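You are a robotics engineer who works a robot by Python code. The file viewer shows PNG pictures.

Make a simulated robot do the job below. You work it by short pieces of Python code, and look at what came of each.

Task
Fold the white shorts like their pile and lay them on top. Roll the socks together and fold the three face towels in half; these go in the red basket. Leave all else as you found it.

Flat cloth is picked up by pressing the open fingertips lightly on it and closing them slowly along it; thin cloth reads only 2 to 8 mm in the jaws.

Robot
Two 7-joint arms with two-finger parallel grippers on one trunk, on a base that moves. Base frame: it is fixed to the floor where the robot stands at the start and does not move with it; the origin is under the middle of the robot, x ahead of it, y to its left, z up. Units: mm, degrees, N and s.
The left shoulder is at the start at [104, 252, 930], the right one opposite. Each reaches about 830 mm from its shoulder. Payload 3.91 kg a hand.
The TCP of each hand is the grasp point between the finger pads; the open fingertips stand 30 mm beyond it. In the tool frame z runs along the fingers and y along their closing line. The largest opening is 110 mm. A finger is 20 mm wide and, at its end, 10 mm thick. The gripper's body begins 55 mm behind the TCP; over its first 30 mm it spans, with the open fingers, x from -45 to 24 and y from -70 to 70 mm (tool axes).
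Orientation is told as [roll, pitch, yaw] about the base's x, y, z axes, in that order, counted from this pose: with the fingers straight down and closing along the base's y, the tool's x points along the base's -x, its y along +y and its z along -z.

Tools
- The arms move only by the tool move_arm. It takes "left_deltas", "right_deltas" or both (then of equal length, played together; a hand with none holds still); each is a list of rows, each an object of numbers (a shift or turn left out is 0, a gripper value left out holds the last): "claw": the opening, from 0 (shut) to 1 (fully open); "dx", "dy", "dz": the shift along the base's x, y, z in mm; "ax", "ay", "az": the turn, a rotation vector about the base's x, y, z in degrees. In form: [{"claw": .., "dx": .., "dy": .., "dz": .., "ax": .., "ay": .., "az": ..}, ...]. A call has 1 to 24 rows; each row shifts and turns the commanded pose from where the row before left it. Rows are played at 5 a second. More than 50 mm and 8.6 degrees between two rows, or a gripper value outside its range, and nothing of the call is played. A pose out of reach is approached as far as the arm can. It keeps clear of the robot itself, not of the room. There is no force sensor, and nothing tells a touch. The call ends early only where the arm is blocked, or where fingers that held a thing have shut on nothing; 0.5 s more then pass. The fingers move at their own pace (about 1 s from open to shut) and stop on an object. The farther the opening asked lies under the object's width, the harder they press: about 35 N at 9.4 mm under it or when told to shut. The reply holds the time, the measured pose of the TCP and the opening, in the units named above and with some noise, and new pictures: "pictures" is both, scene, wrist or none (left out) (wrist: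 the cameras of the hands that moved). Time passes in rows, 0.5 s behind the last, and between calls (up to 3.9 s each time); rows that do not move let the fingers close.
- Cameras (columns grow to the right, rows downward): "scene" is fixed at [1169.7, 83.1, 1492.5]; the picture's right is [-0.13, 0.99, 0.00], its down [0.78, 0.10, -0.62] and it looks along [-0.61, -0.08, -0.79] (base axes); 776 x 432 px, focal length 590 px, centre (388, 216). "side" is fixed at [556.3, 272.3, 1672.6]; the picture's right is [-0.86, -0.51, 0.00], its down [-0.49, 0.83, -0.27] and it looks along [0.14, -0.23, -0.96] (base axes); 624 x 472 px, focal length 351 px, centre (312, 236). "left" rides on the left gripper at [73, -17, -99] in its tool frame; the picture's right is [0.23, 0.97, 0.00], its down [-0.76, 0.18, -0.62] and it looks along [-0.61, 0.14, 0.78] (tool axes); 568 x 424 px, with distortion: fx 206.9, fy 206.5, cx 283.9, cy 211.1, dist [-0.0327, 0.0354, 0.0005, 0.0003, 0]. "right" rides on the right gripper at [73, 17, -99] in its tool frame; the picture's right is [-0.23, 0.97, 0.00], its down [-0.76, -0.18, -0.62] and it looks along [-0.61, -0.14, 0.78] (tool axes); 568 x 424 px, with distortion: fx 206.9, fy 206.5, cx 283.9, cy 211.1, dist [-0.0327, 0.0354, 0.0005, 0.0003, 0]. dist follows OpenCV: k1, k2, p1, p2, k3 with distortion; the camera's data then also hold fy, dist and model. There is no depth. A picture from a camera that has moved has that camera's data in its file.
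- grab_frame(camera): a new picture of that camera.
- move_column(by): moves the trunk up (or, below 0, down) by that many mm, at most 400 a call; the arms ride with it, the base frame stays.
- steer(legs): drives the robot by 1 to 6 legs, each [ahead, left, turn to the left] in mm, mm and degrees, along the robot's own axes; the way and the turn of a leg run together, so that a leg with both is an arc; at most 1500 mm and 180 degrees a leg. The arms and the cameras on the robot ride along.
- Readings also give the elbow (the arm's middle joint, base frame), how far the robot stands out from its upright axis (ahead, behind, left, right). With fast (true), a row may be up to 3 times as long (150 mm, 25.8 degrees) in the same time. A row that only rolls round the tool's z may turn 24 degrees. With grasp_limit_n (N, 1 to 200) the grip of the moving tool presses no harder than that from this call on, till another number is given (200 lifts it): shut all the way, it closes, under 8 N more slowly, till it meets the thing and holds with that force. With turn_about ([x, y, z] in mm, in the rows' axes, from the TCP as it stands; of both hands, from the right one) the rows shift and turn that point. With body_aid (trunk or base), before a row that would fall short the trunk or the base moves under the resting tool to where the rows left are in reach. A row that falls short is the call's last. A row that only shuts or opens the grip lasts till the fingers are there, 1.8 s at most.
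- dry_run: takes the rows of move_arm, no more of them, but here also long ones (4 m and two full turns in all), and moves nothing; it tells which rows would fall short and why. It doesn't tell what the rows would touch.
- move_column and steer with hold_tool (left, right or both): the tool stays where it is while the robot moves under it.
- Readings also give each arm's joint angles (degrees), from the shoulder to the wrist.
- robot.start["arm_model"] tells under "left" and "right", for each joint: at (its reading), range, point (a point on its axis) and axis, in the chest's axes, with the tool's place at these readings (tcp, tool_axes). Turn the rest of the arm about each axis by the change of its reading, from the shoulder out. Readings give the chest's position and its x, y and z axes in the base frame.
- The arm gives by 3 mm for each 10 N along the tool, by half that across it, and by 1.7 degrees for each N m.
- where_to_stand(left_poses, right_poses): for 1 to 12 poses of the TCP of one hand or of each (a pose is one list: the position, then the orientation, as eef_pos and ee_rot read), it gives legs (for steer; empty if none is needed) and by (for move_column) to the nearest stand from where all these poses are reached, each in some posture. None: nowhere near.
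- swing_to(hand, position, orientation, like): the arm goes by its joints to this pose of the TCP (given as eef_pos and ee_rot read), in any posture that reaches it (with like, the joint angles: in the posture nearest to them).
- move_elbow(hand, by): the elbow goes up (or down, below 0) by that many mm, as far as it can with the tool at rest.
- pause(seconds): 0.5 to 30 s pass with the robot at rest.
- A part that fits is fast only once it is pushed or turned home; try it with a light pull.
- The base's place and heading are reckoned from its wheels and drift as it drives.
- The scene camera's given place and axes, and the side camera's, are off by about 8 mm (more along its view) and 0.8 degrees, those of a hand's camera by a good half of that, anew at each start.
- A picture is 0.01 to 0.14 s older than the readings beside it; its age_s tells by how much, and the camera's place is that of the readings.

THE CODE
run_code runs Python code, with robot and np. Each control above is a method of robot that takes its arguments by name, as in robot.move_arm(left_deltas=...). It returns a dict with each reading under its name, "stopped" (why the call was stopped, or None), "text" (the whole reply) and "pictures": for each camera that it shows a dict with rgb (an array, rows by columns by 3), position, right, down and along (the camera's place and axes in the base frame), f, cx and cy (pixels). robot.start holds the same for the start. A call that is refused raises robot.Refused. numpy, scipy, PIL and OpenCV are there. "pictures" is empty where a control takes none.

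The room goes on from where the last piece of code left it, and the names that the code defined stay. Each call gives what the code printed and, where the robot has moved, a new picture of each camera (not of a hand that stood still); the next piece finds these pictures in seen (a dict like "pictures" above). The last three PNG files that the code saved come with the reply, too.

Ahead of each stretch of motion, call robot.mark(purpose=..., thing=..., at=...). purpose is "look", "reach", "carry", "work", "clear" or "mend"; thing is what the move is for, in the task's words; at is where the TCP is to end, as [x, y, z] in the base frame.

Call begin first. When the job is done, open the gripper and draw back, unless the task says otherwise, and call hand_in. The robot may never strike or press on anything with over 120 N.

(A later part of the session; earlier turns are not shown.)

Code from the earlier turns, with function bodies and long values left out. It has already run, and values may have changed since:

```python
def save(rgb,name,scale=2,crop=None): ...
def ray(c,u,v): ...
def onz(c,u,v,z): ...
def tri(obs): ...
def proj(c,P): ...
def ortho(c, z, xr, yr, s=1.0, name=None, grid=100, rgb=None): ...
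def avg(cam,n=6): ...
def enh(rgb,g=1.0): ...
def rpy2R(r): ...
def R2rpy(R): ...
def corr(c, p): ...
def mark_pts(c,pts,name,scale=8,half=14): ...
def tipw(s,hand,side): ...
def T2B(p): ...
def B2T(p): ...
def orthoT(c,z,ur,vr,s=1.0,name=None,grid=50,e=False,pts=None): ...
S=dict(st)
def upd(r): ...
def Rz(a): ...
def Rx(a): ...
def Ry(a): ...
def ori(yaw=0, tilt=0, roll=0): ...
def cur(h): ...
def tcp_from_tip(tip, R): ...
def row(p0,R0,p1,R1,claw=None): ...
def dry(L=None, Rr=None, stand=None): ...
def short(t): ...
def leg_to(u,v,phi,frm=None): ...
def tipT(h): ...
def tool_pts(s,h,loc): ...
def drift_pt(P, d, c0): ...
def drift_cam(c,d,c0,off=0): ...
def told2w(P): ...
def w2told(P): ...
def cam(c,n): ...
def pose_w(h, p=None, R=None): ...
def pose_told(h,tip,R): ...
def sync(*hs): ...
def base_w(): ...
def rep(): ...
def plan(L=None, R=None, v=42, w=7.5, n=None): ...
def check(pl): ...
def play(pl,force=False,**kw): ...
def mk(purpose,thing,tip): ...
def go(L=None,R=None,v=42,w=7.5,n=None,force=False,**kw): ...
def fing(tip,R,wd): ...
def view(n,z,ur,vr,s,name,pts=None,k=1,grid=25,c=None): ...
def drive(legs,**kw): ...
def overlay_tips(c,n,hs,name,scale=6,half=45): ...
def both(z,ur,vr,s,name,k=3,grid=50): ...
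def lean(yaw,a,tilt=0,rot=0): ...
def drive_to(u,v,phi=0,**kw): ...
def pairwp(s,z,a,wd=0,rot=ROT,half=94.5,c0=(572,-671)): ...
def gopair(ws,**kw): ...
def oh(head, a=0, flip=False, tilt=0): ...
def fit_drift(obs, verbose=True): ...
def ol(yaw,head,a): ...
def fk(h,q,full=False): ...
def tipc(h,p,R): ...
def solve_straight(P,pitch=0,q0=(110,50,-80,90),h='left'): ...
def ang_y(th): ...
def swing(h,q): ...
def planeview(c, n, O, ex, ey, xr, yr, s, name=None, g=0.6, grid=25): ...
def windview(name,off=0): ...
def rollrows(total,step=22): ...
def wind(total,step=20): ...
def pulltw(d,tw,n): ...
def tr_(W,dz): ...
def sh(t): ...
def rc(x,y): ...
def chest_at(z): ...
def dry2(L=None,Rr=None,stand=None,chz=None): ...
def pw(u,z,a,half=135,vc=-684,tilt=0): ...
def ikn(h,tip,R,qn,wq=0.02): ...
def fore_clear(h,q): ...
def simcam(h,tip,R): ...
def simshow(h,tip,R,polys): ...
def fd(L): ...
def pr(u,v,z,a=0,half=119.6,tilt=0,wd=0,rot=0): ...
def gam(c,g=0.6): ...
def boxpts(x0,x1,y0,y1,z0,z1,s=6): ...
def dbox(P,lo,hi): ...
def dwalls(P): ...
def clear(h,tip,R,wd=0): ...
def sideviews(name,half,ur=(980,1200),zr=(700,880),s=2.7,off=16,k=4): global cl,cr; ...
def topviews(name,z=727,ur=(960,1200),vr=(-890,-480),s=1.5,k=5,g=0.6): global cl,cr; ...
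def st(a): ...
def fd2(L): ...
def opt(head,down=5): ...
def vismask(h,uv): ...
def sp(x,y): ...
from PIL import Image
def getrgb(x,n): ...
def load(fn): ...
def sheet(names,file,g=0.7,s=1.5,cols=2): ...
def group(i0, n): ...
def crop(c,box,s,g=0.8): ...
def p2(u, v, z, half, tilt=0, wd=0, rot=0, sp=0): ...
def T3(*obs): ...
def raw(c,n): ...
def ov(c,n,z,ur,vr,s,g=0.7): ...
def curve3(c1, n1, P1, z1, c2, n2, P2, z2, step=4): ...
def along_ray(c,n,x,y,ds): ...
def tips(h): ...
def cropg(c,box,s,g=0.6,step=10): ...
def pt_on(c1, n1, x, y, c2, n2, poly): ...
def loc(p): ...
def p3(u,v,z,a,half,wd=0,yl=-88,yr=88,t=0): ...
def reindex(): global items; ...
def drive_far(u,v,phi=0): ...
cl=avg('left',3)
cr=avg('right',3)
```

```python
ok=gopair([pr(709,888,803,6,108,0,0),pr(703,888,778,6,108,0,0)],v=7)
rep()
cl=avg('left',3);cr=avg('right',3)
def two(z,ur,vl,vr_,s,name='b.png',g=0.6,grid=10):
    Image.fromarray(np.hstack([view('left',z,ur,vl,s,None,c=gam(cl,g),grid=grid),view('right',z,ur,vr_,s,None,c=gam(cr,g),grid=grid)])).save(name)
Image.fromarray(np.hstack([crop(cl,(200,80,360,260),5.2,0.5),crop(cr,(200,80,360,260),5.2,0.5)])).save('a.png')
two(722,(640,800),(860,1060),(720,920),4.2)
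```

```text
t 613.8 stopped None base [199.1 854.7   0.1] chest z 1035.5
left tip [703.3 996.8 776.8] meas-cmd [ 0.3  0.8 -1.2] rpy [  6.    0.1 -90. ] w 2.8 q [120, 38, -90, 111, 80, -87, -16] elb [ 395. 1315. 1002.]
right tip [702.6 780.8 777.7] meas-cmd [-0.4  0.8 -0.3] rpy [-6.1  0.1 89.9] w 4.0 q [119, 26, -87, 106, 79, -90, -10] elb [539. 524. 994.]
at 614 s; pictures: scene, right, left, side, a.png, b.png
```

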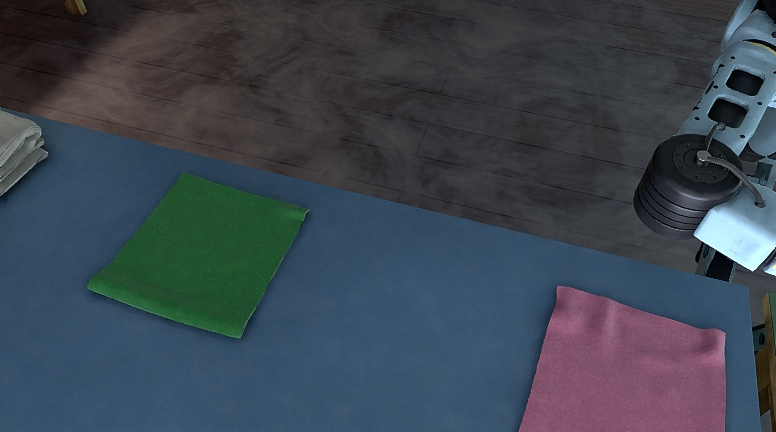

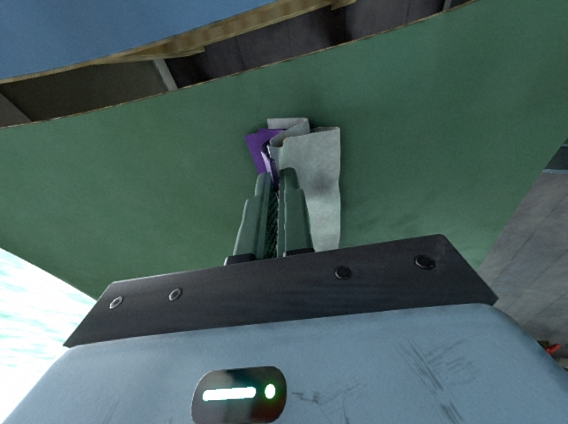

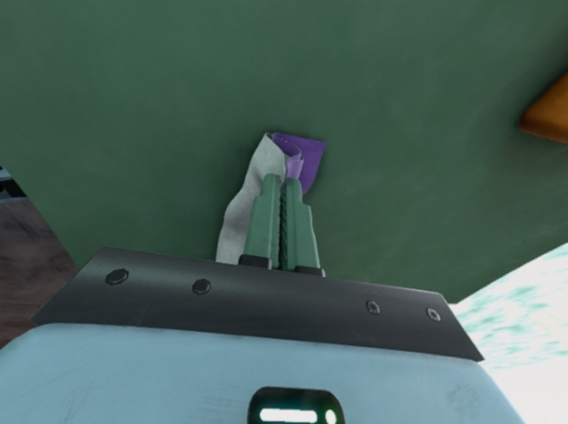

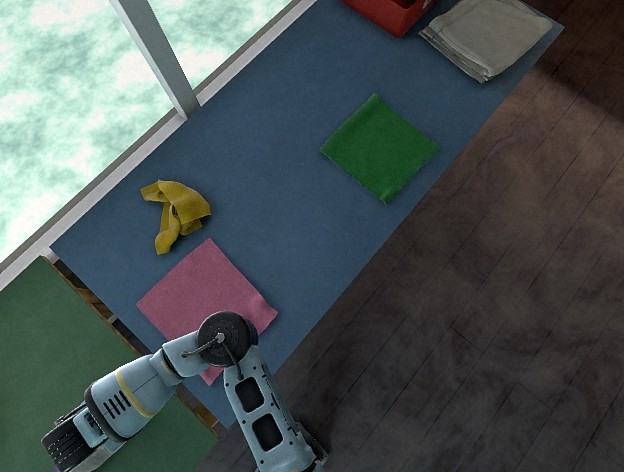

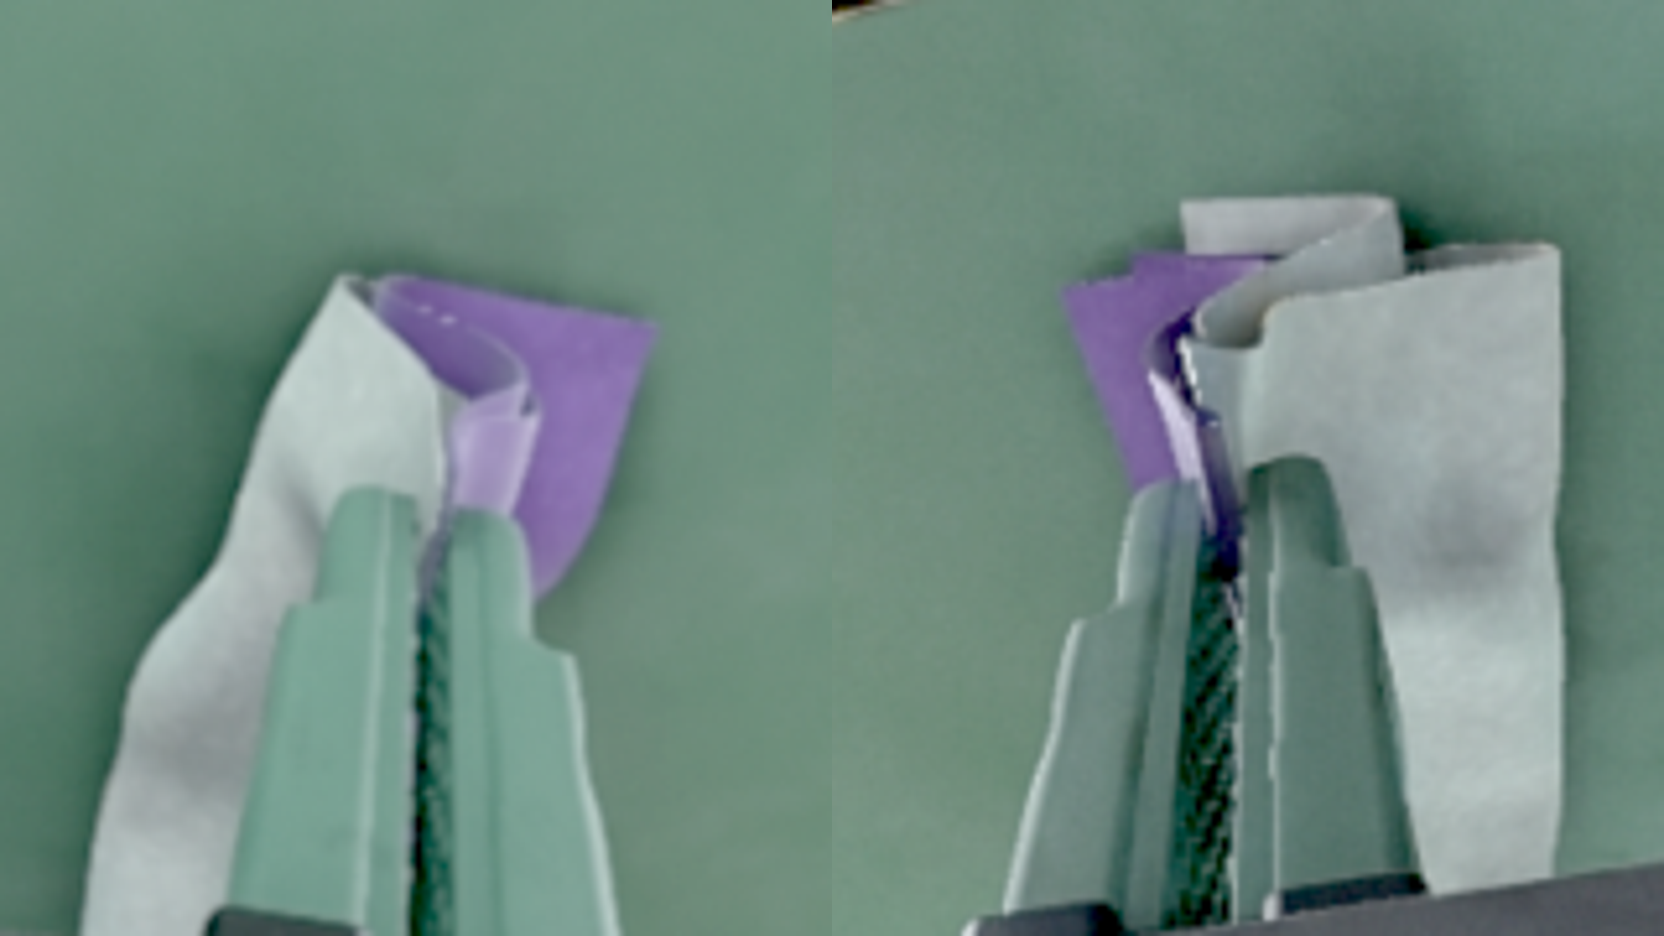

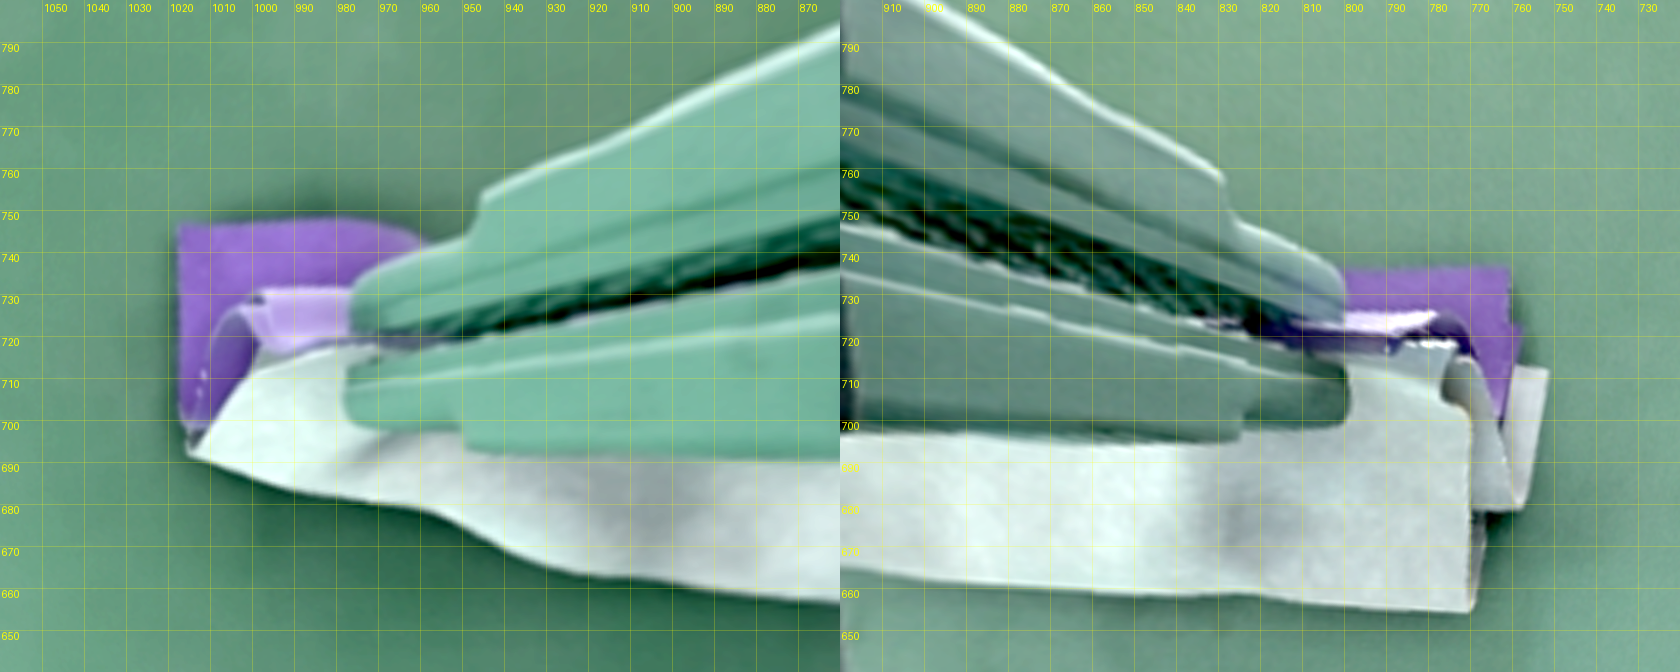

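```python
ok=gopair([pr(682,888,760,12,108,0,0),pr(660,888,741,18,108,0,0),pr(652,888,741,18,108,0,26),pr(632,888,765,14,112,0,36)],v=[12,12,12,16],n=[2,2,3,2])
if ok:
    ok=go(L=[((700,1020,830),ori(-45,0),40)],R=[((735,760,800),ori(45,0),40)],v=40)
rep()
cl=avg('left',4);cr=avg('right',4)
Image.fromarray(np.hstack([gam(cl,0.6)['rgb'][:300],gam(cr,0.6)['rgb'][:300]])).resize((1704,450),Image.LANCZOS).save('a.png')
two(723,(600,800),(760,1060),(720,1020),2.8)
```

```text
t 618.4 stopped None base [199.1 854.6   0.1] chest z 1036.7
left tip [ 699.9 1021.   830.3] meas-cmd [-0.1  1.   0.3] rpy [  0.   -0.1 -44.8] w 39.2 q [122, 40, -84, 108, 90, -95, 24] elb [ 386. 1325. 1020.]
right tip [735.4 761.1 799.9] meas-cmd [ 0.4  1.1 -0.1] rpy [ 0.4  0.1 45. ] w 38.4 q [117, 25, -81, 95, 84, -96, 23] elb [539. 528. 991.]
at 618 s; pictures: scene, right, left, side, a.png, b.png
```

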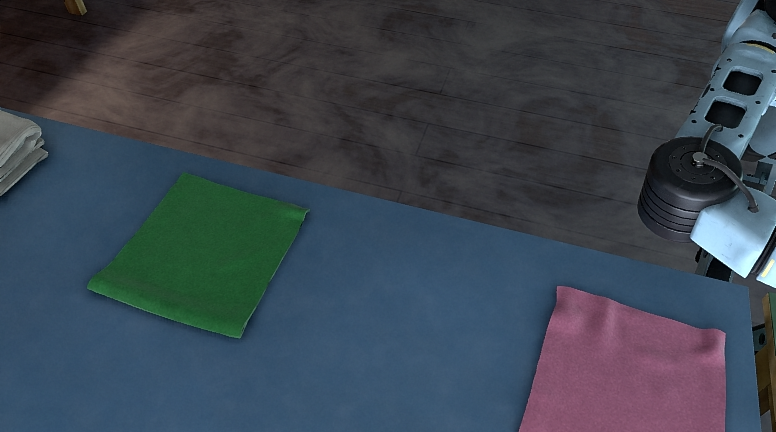

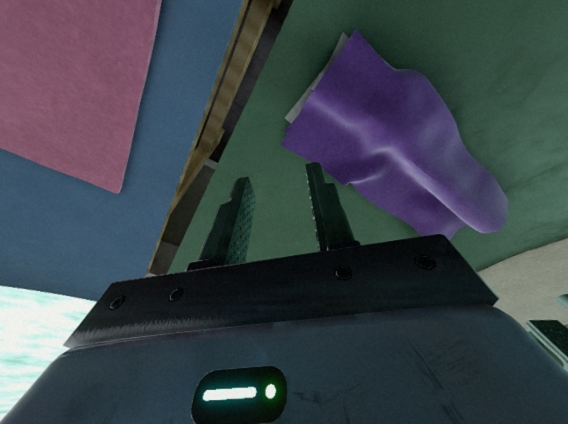

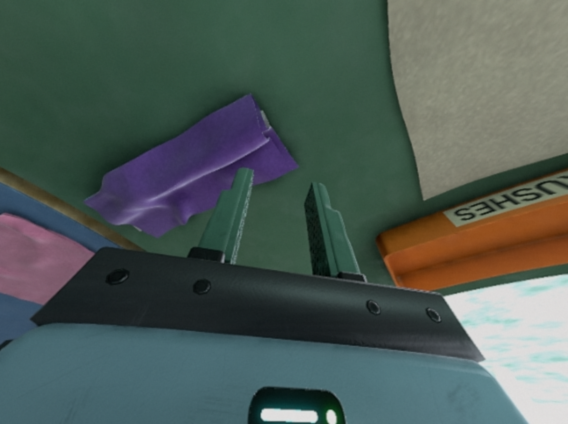

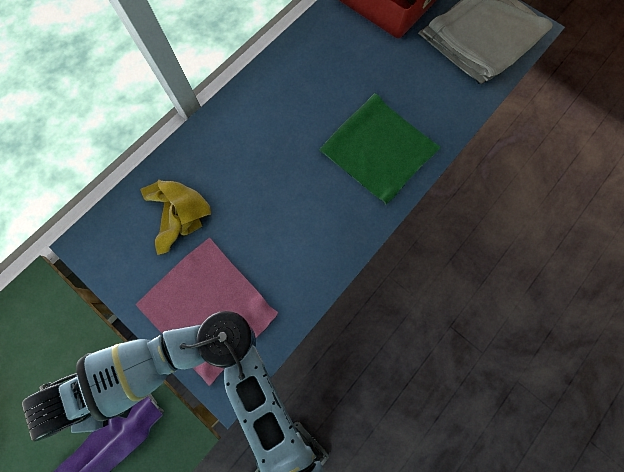

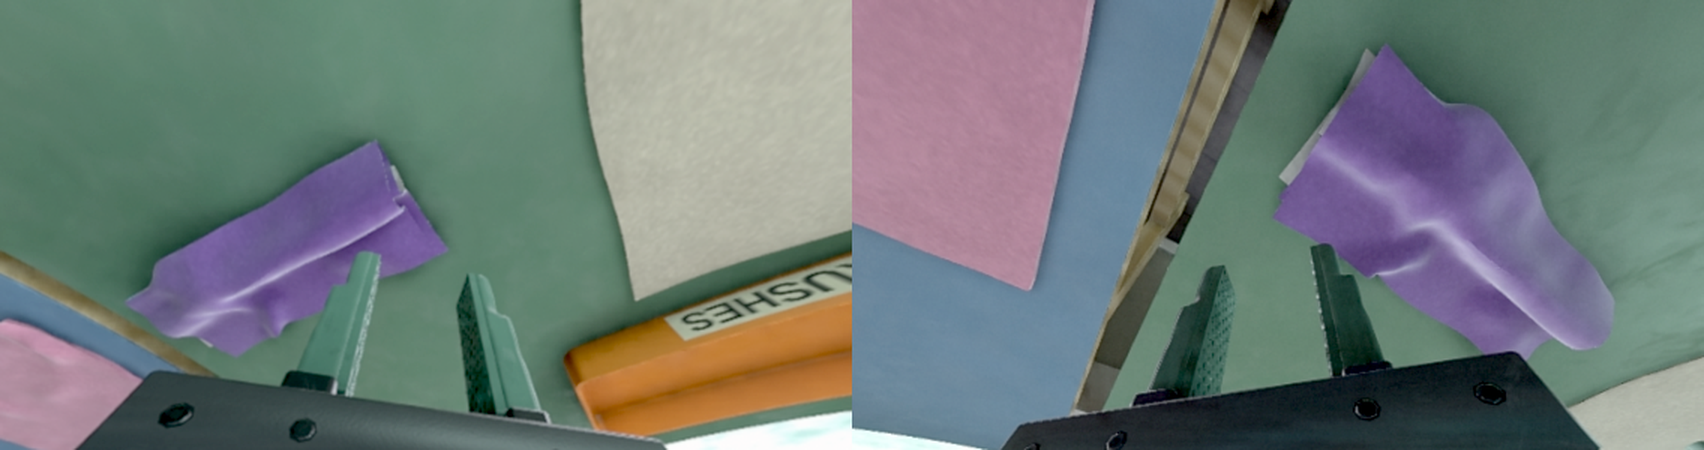

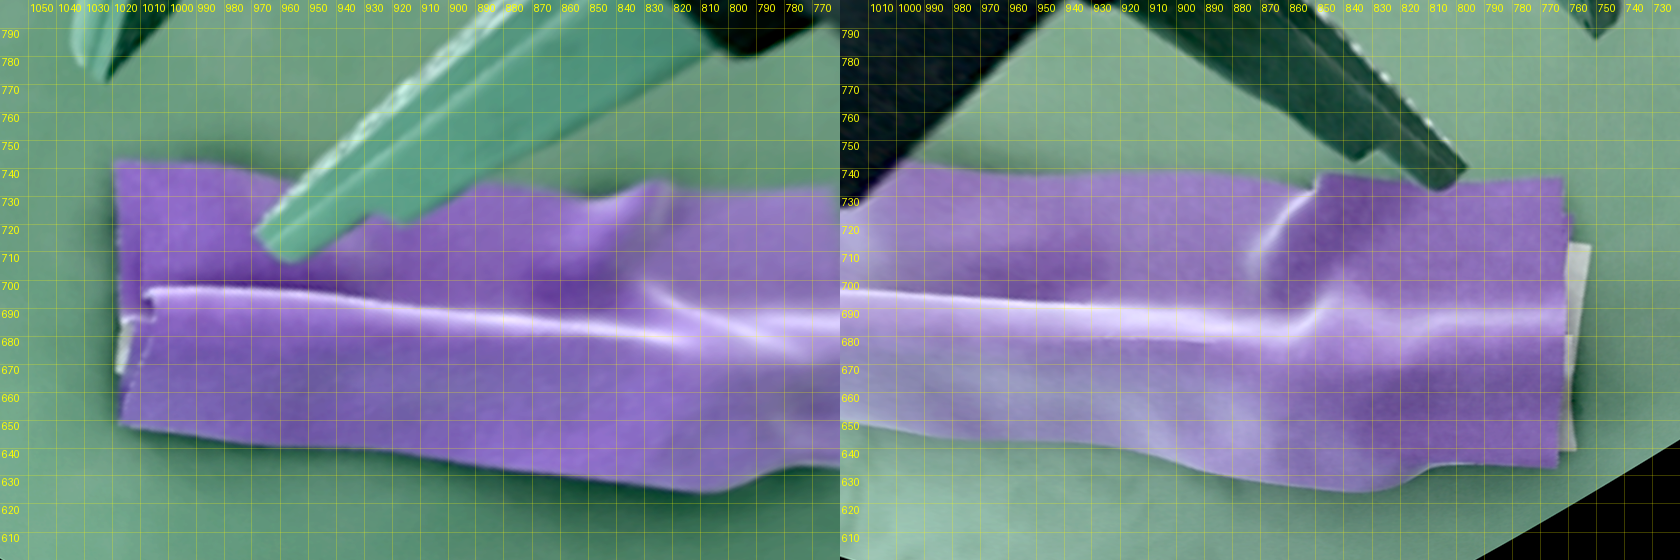

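```python
mk('mend','purple cloth (not a face towel)',(737,787,719))
ok=go(R=[((738,785,745),ori(4,0),38),((736.5,787,719.5),ori(0,0),38)],v=[30,14])
rep()
cr=avg('right',3)
Image.fromarray(crop(cr,(180,100,400,240),6,0.55)).save('a.png')
```

```text
t 620.8 stopped None base [199.1 854.6   0.1] chest z 1036.5
left tip [ 700.2 1020.2  830. ] meas-cmd [ 0.2  0.2 -0. ] rpy [  0.1  -0.1 -45. ] w 39.2 q [122, 40, -84, 108, 90, -95, 23] elb [ 387. 1324. 1019.]
right tip [736.8 788.  723.4] meas-cmd [0.3 1.  3.9] rpy [ 0.5 -0.2 -0.1] w 37.6 q [110, 21, -84, 90, 76, -90, 68] elb [536. 552. 948.]
at 621 s; pictures: scene, right, side, a.png
```

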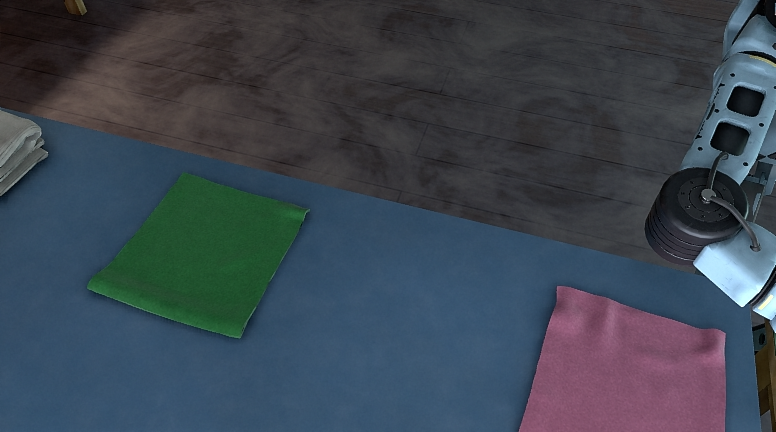

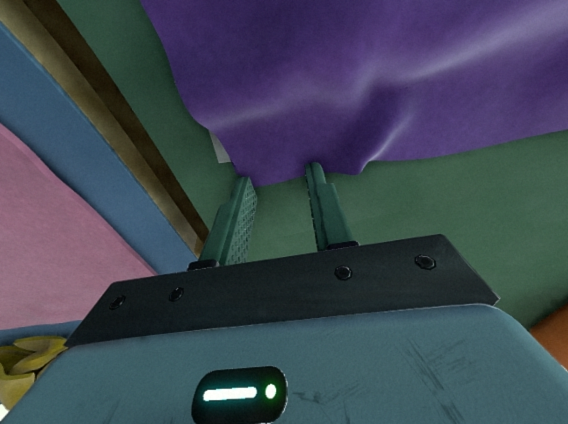

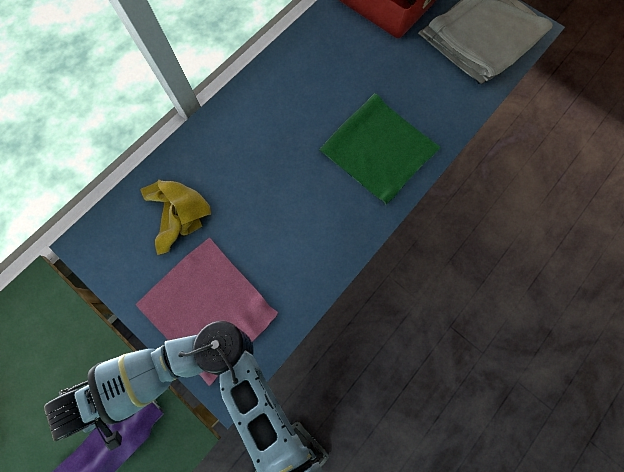

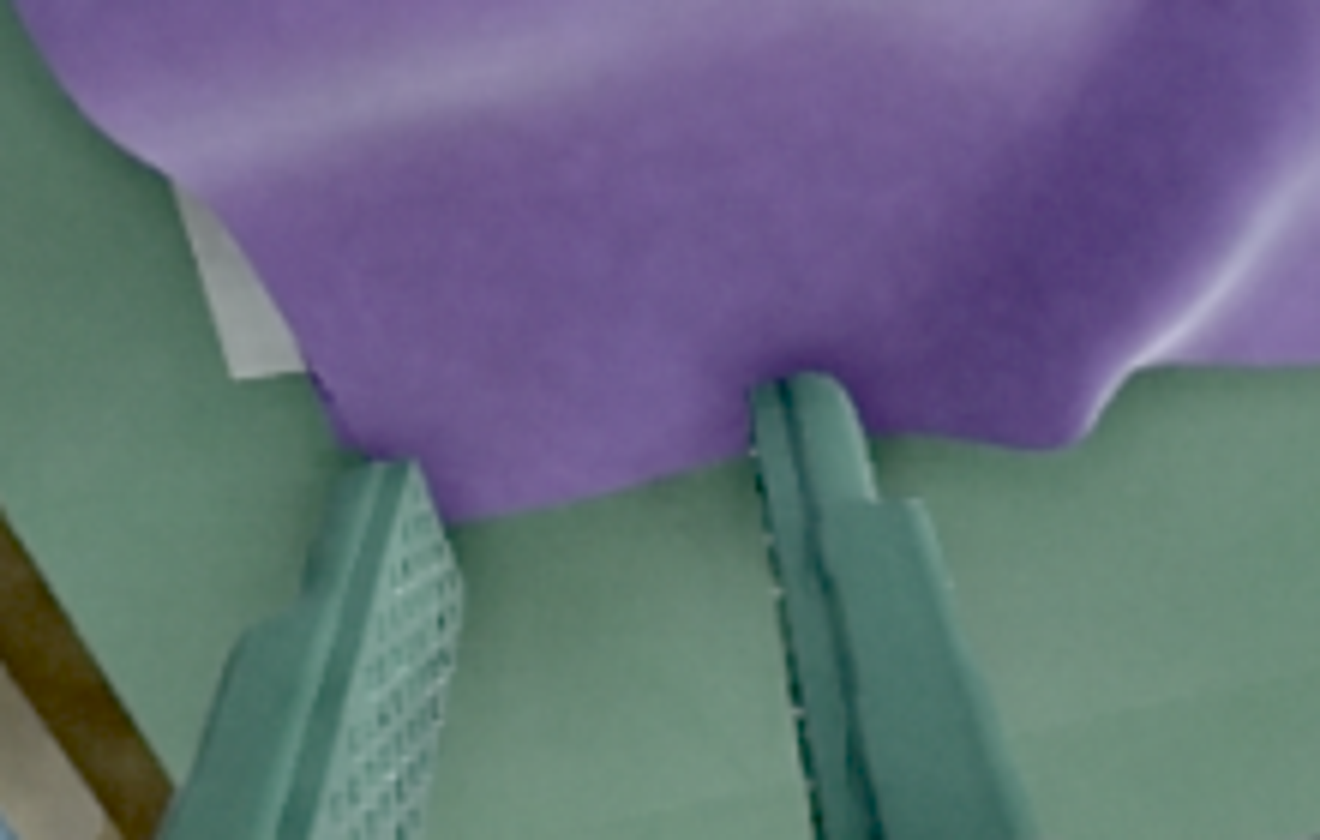

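```python
ok=go(R=[((737,787,720.5),ori(0,0),0)],n=[7])
rep()
if ok and S['right_width']>0.5:
    ok=go(R=[((760,783,745),ori(0,0),0),((830,770,765),ori(0,5),0)],v=18)
    rep()
cl=avg('left',3);cr=avg('right',3)
Image.fromarray(np.hstack([gam(cl,0.6)['rgb'][:300],gam(cr,0.6)['rgb'][:300]])).resize((1704,450),Image.LANCZOS).save('a.png')
two(723,(600,880),(760,1060),(720,1020),2.8)
```

```text
t 624.3 stopped None base [199.1 854.6   0.1] chest z 1036.5
left tip [ 700.3 1020.4  830.1] meas-cmd [0.3 0.4 0.1] rpy [  0.1  -0.1 -45. ] w 39.2 q [122, 40, -84, 108, 90, -95, 23] elb [ 387. 1324. 1019.]
right tip [737.5 788.5 723.3] meas-cmd [0.5 1.5 2.8] rpy [ 0.2  0.3 -0.3] w 1.6 q [110, 21, -84, 90, 77, -91, 68] elb [536. 554. 948.]
t 626.0 stopped None base [199.1 854.7   0.1] chest z 1035.7
left tip [ 700.6 1020.4  830. ] meas-cmd [ 0.6  0.4 -0. ] rpy [  0.1  -0.1 -45. ] w 39.2 q [123, 40, -84, 108, 90, -95, 23] elb [ 387. 1324. 1019.]
right tip [830.9 771.2 765.2] meas-cmd [0.9 1.2 0.2] rpy [ 0.  -5.  -0.1] w 1.6 q [116, 16, -82, 72, 76, -90, 55] elb [545. 580. 979.]
at 626 s; pictures: scene, right, side, a.png, b.png
```

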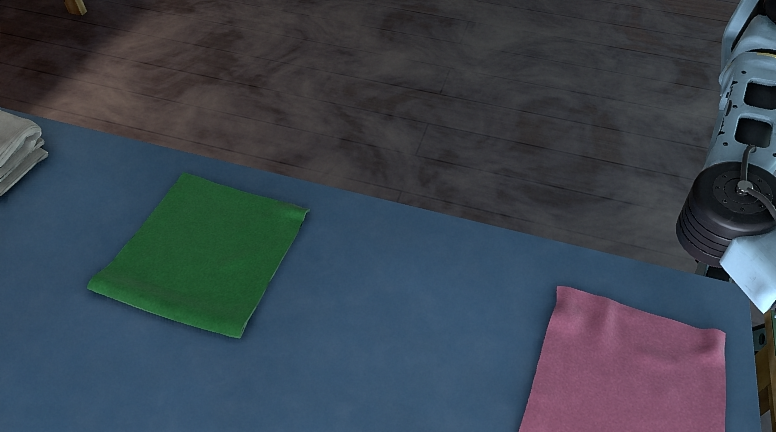

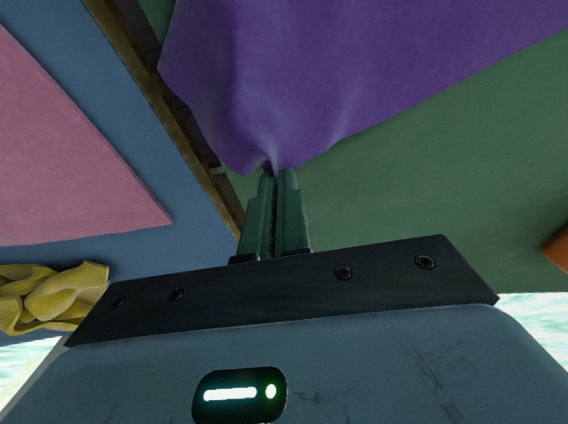

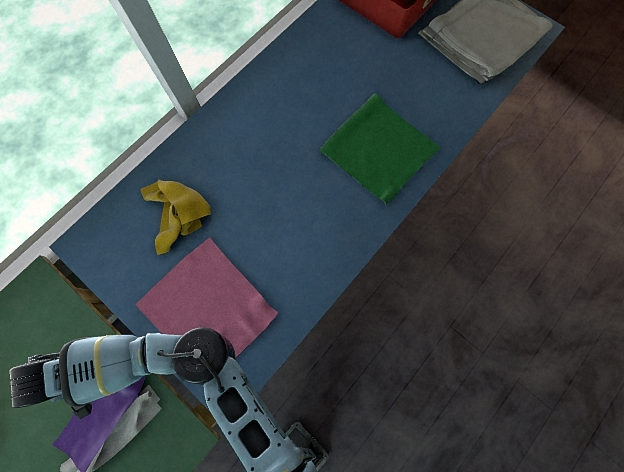

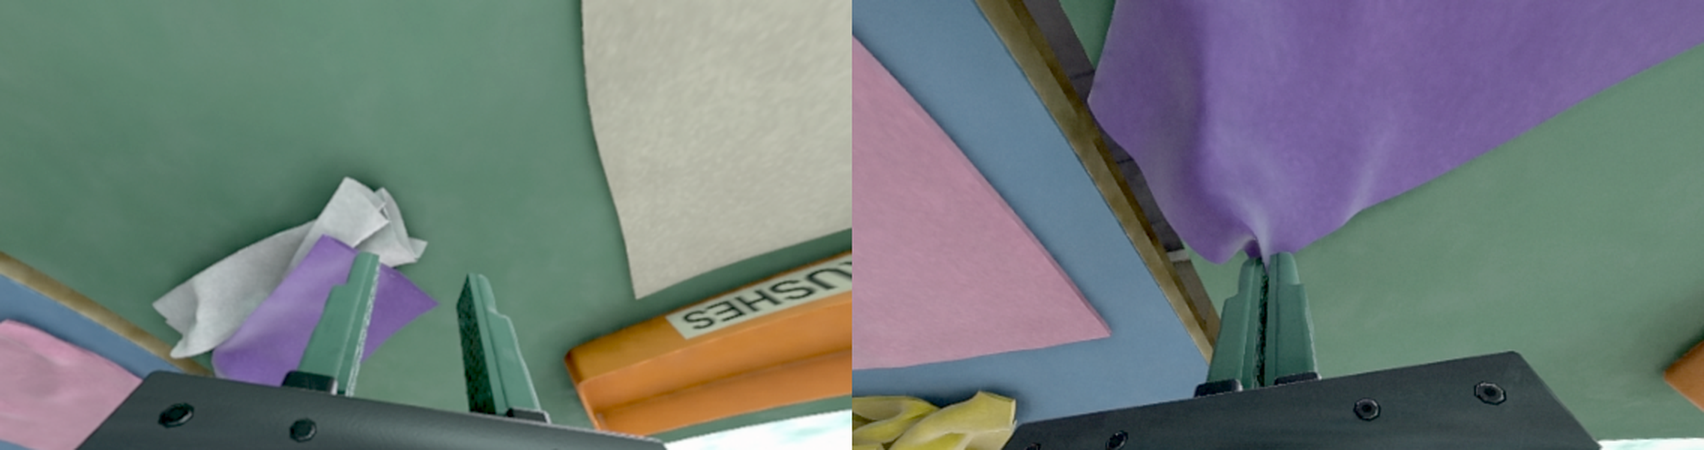

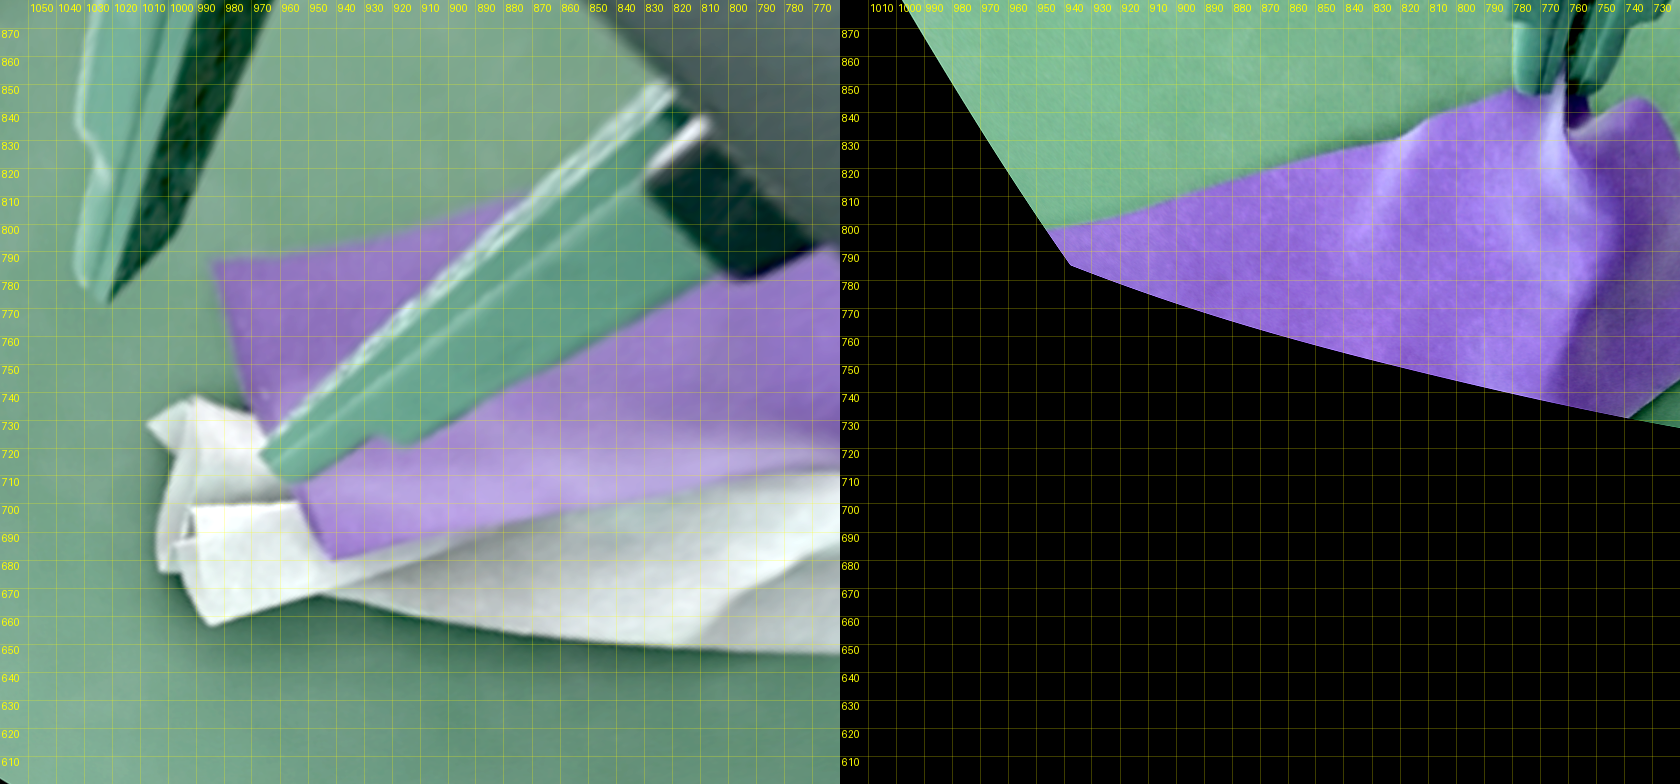

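```python
mk('mend','purple cloth (not a face towel)',(782,965,719))
ok=go(L=[((772,972,772),ori(-25,0),40)],v=30)
rep()
cl=avg('left',10);cs=avg('side',10)
Image.fromarray(crop(cl,(100,40,400,260),5,0.55)).save('a.png')
Image.fromarray(np.hstack([view('left',723,(640,860),(860,1060),4,None,c=gam(cl,0.6),grid=10),view('side',723,(640,860),(720,1020),4,None,c=gam(cs,0.6),grid=20)])[:,:1900]).save('b.png')
```

```text
t 627.5 stopped None base [199.1 854.7   0.1] chest z 1035.7
left tip [772.5 972.3 771.1] meas-cmd [ 0.5  0.3 -0.9] rpy [ -0.1   0.3 -24.8] w 39.2 q [118, 26, -87, 87, 85, -90, 35] elb [ 432. 1260.  993.]
right tip [830.4 770.4 764.5] meas-cmd [ 0.4  0.4 -0.5] rpy [ 0.  -5.  -0.2] w 1.6 q [116, 16, -82, 72, 76, -90, 55] elb [545. 579. 978.]
at 627 s; pictures: scene, left, side, a.png, b.png
```

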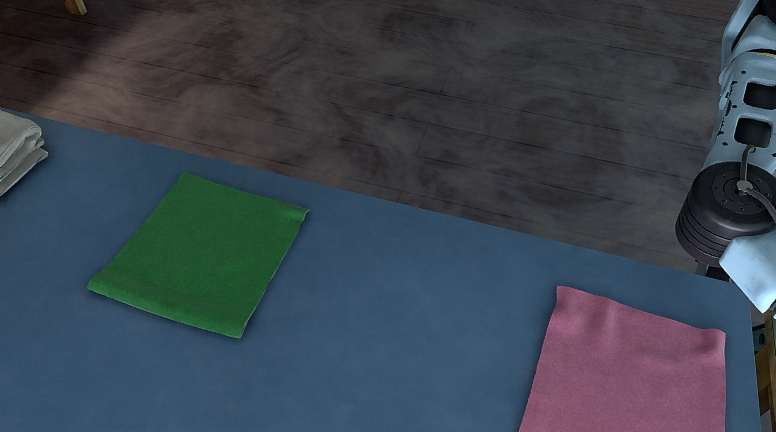

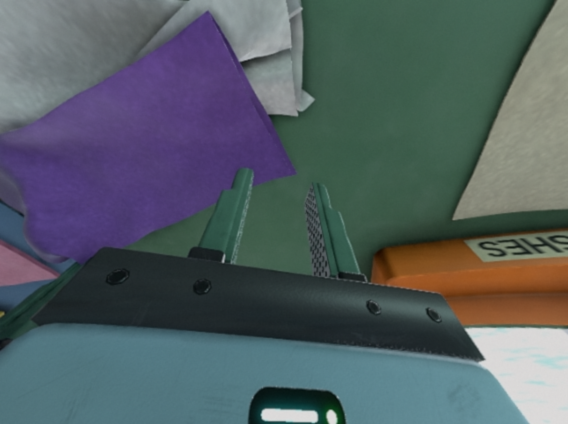

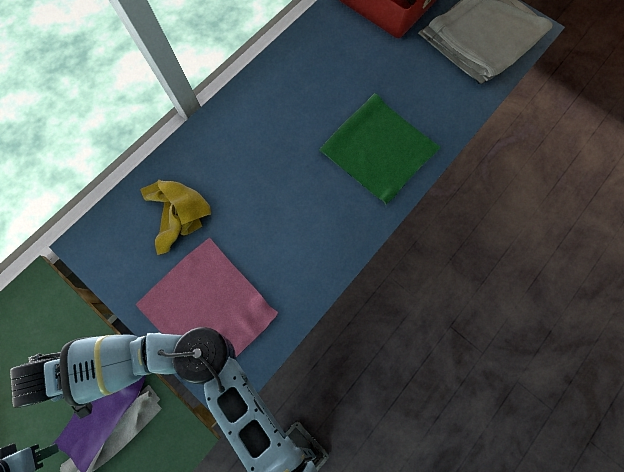

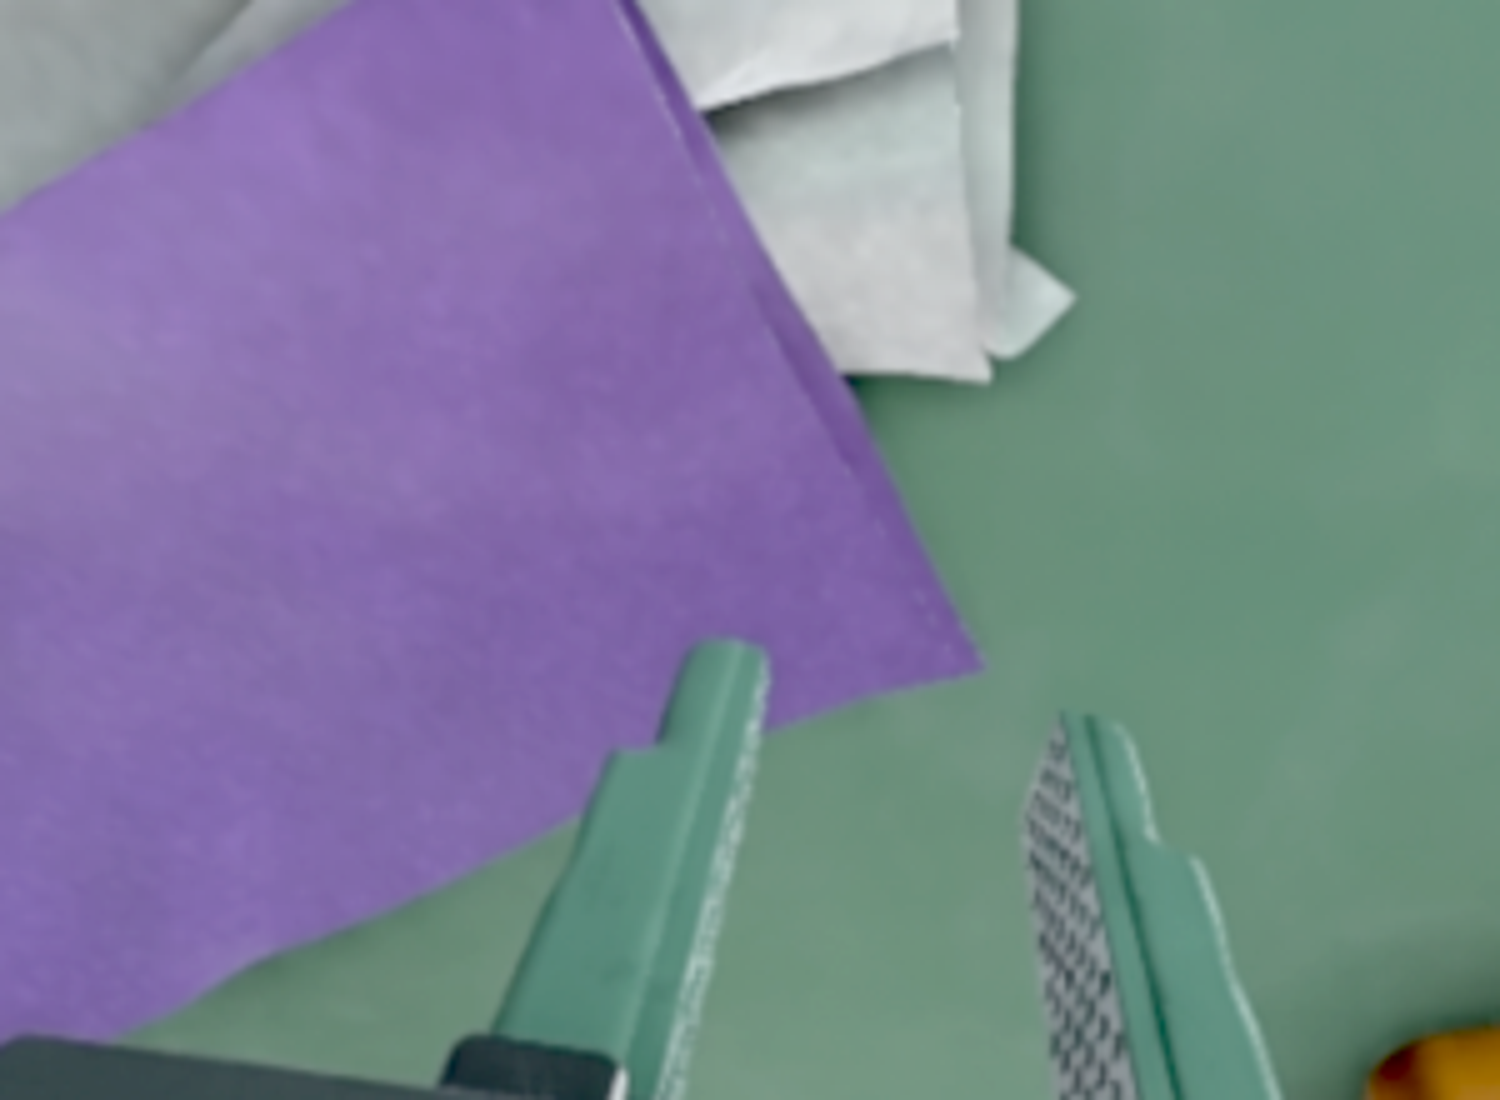

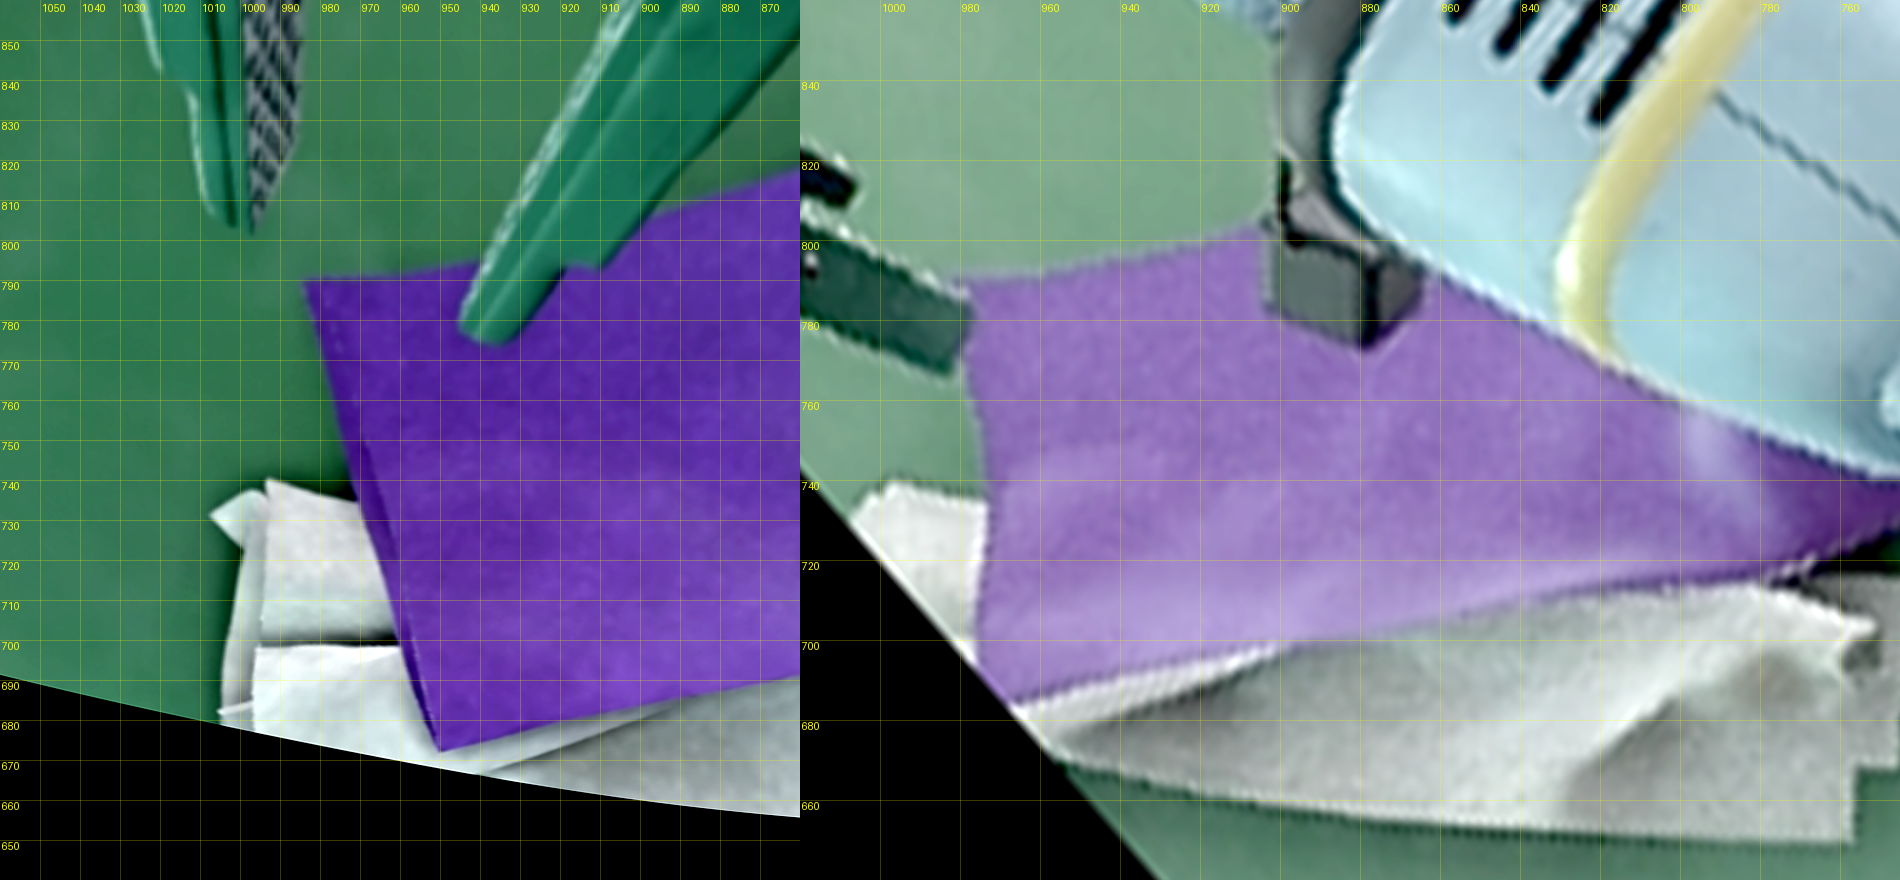

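```python
mk('mend','purple cloth (not a face towel)',(745,790,890))
ok=go(L=[((775,1010,780),ori(-45,8),40),((770,1040,790),ori(-65,18),40)],R=[((795,785,840),ori(0,3),0),((745,790,890),ori(0,0),0)],v=22)
rep()
cl=avg('left',4);cs=avg('side',4);cr=avg('right',4)
Image.fromarray(np.hstack([crop(cl,(60,40,360,270),3,0.55),crop(cr,(200,0,500,230),3,0.55)])).save('a.png')
Image.fromarray(np.hstack([view('left',723,(620,900),(740,1040),3,None,c=gam(cl,0.6),grid=20),view('side',723,(620,900),(740,1040),3,None,c=gam(cs,0.6),grid=20)])).save('b.png')
```

```text
t 629.5 stopped None base [199.1 854.6   0.1] chest z 1035.6
left tip [ 770.1 1040.8  789.4] meas-cmd [ 0.1  0.8 -0.6] rpy [ -0.1 -18.1 -64.8] w 39.2 q [115, 47, -82, 100, 88, -75, -13] elb [ 353. 1354.  989.]
right tip [746.2 790.3 889.5] meas-cmd [ 1.2  0.3 -0.5] rpy [ 0.1 -0.1 -0. ] w 1.6 q [128, 19, -79, 87, 92, -102, 68] elb [ 546.  564. 1048.]
at 631 s; pictures: scene, right, left, side, a.png, b.png
```

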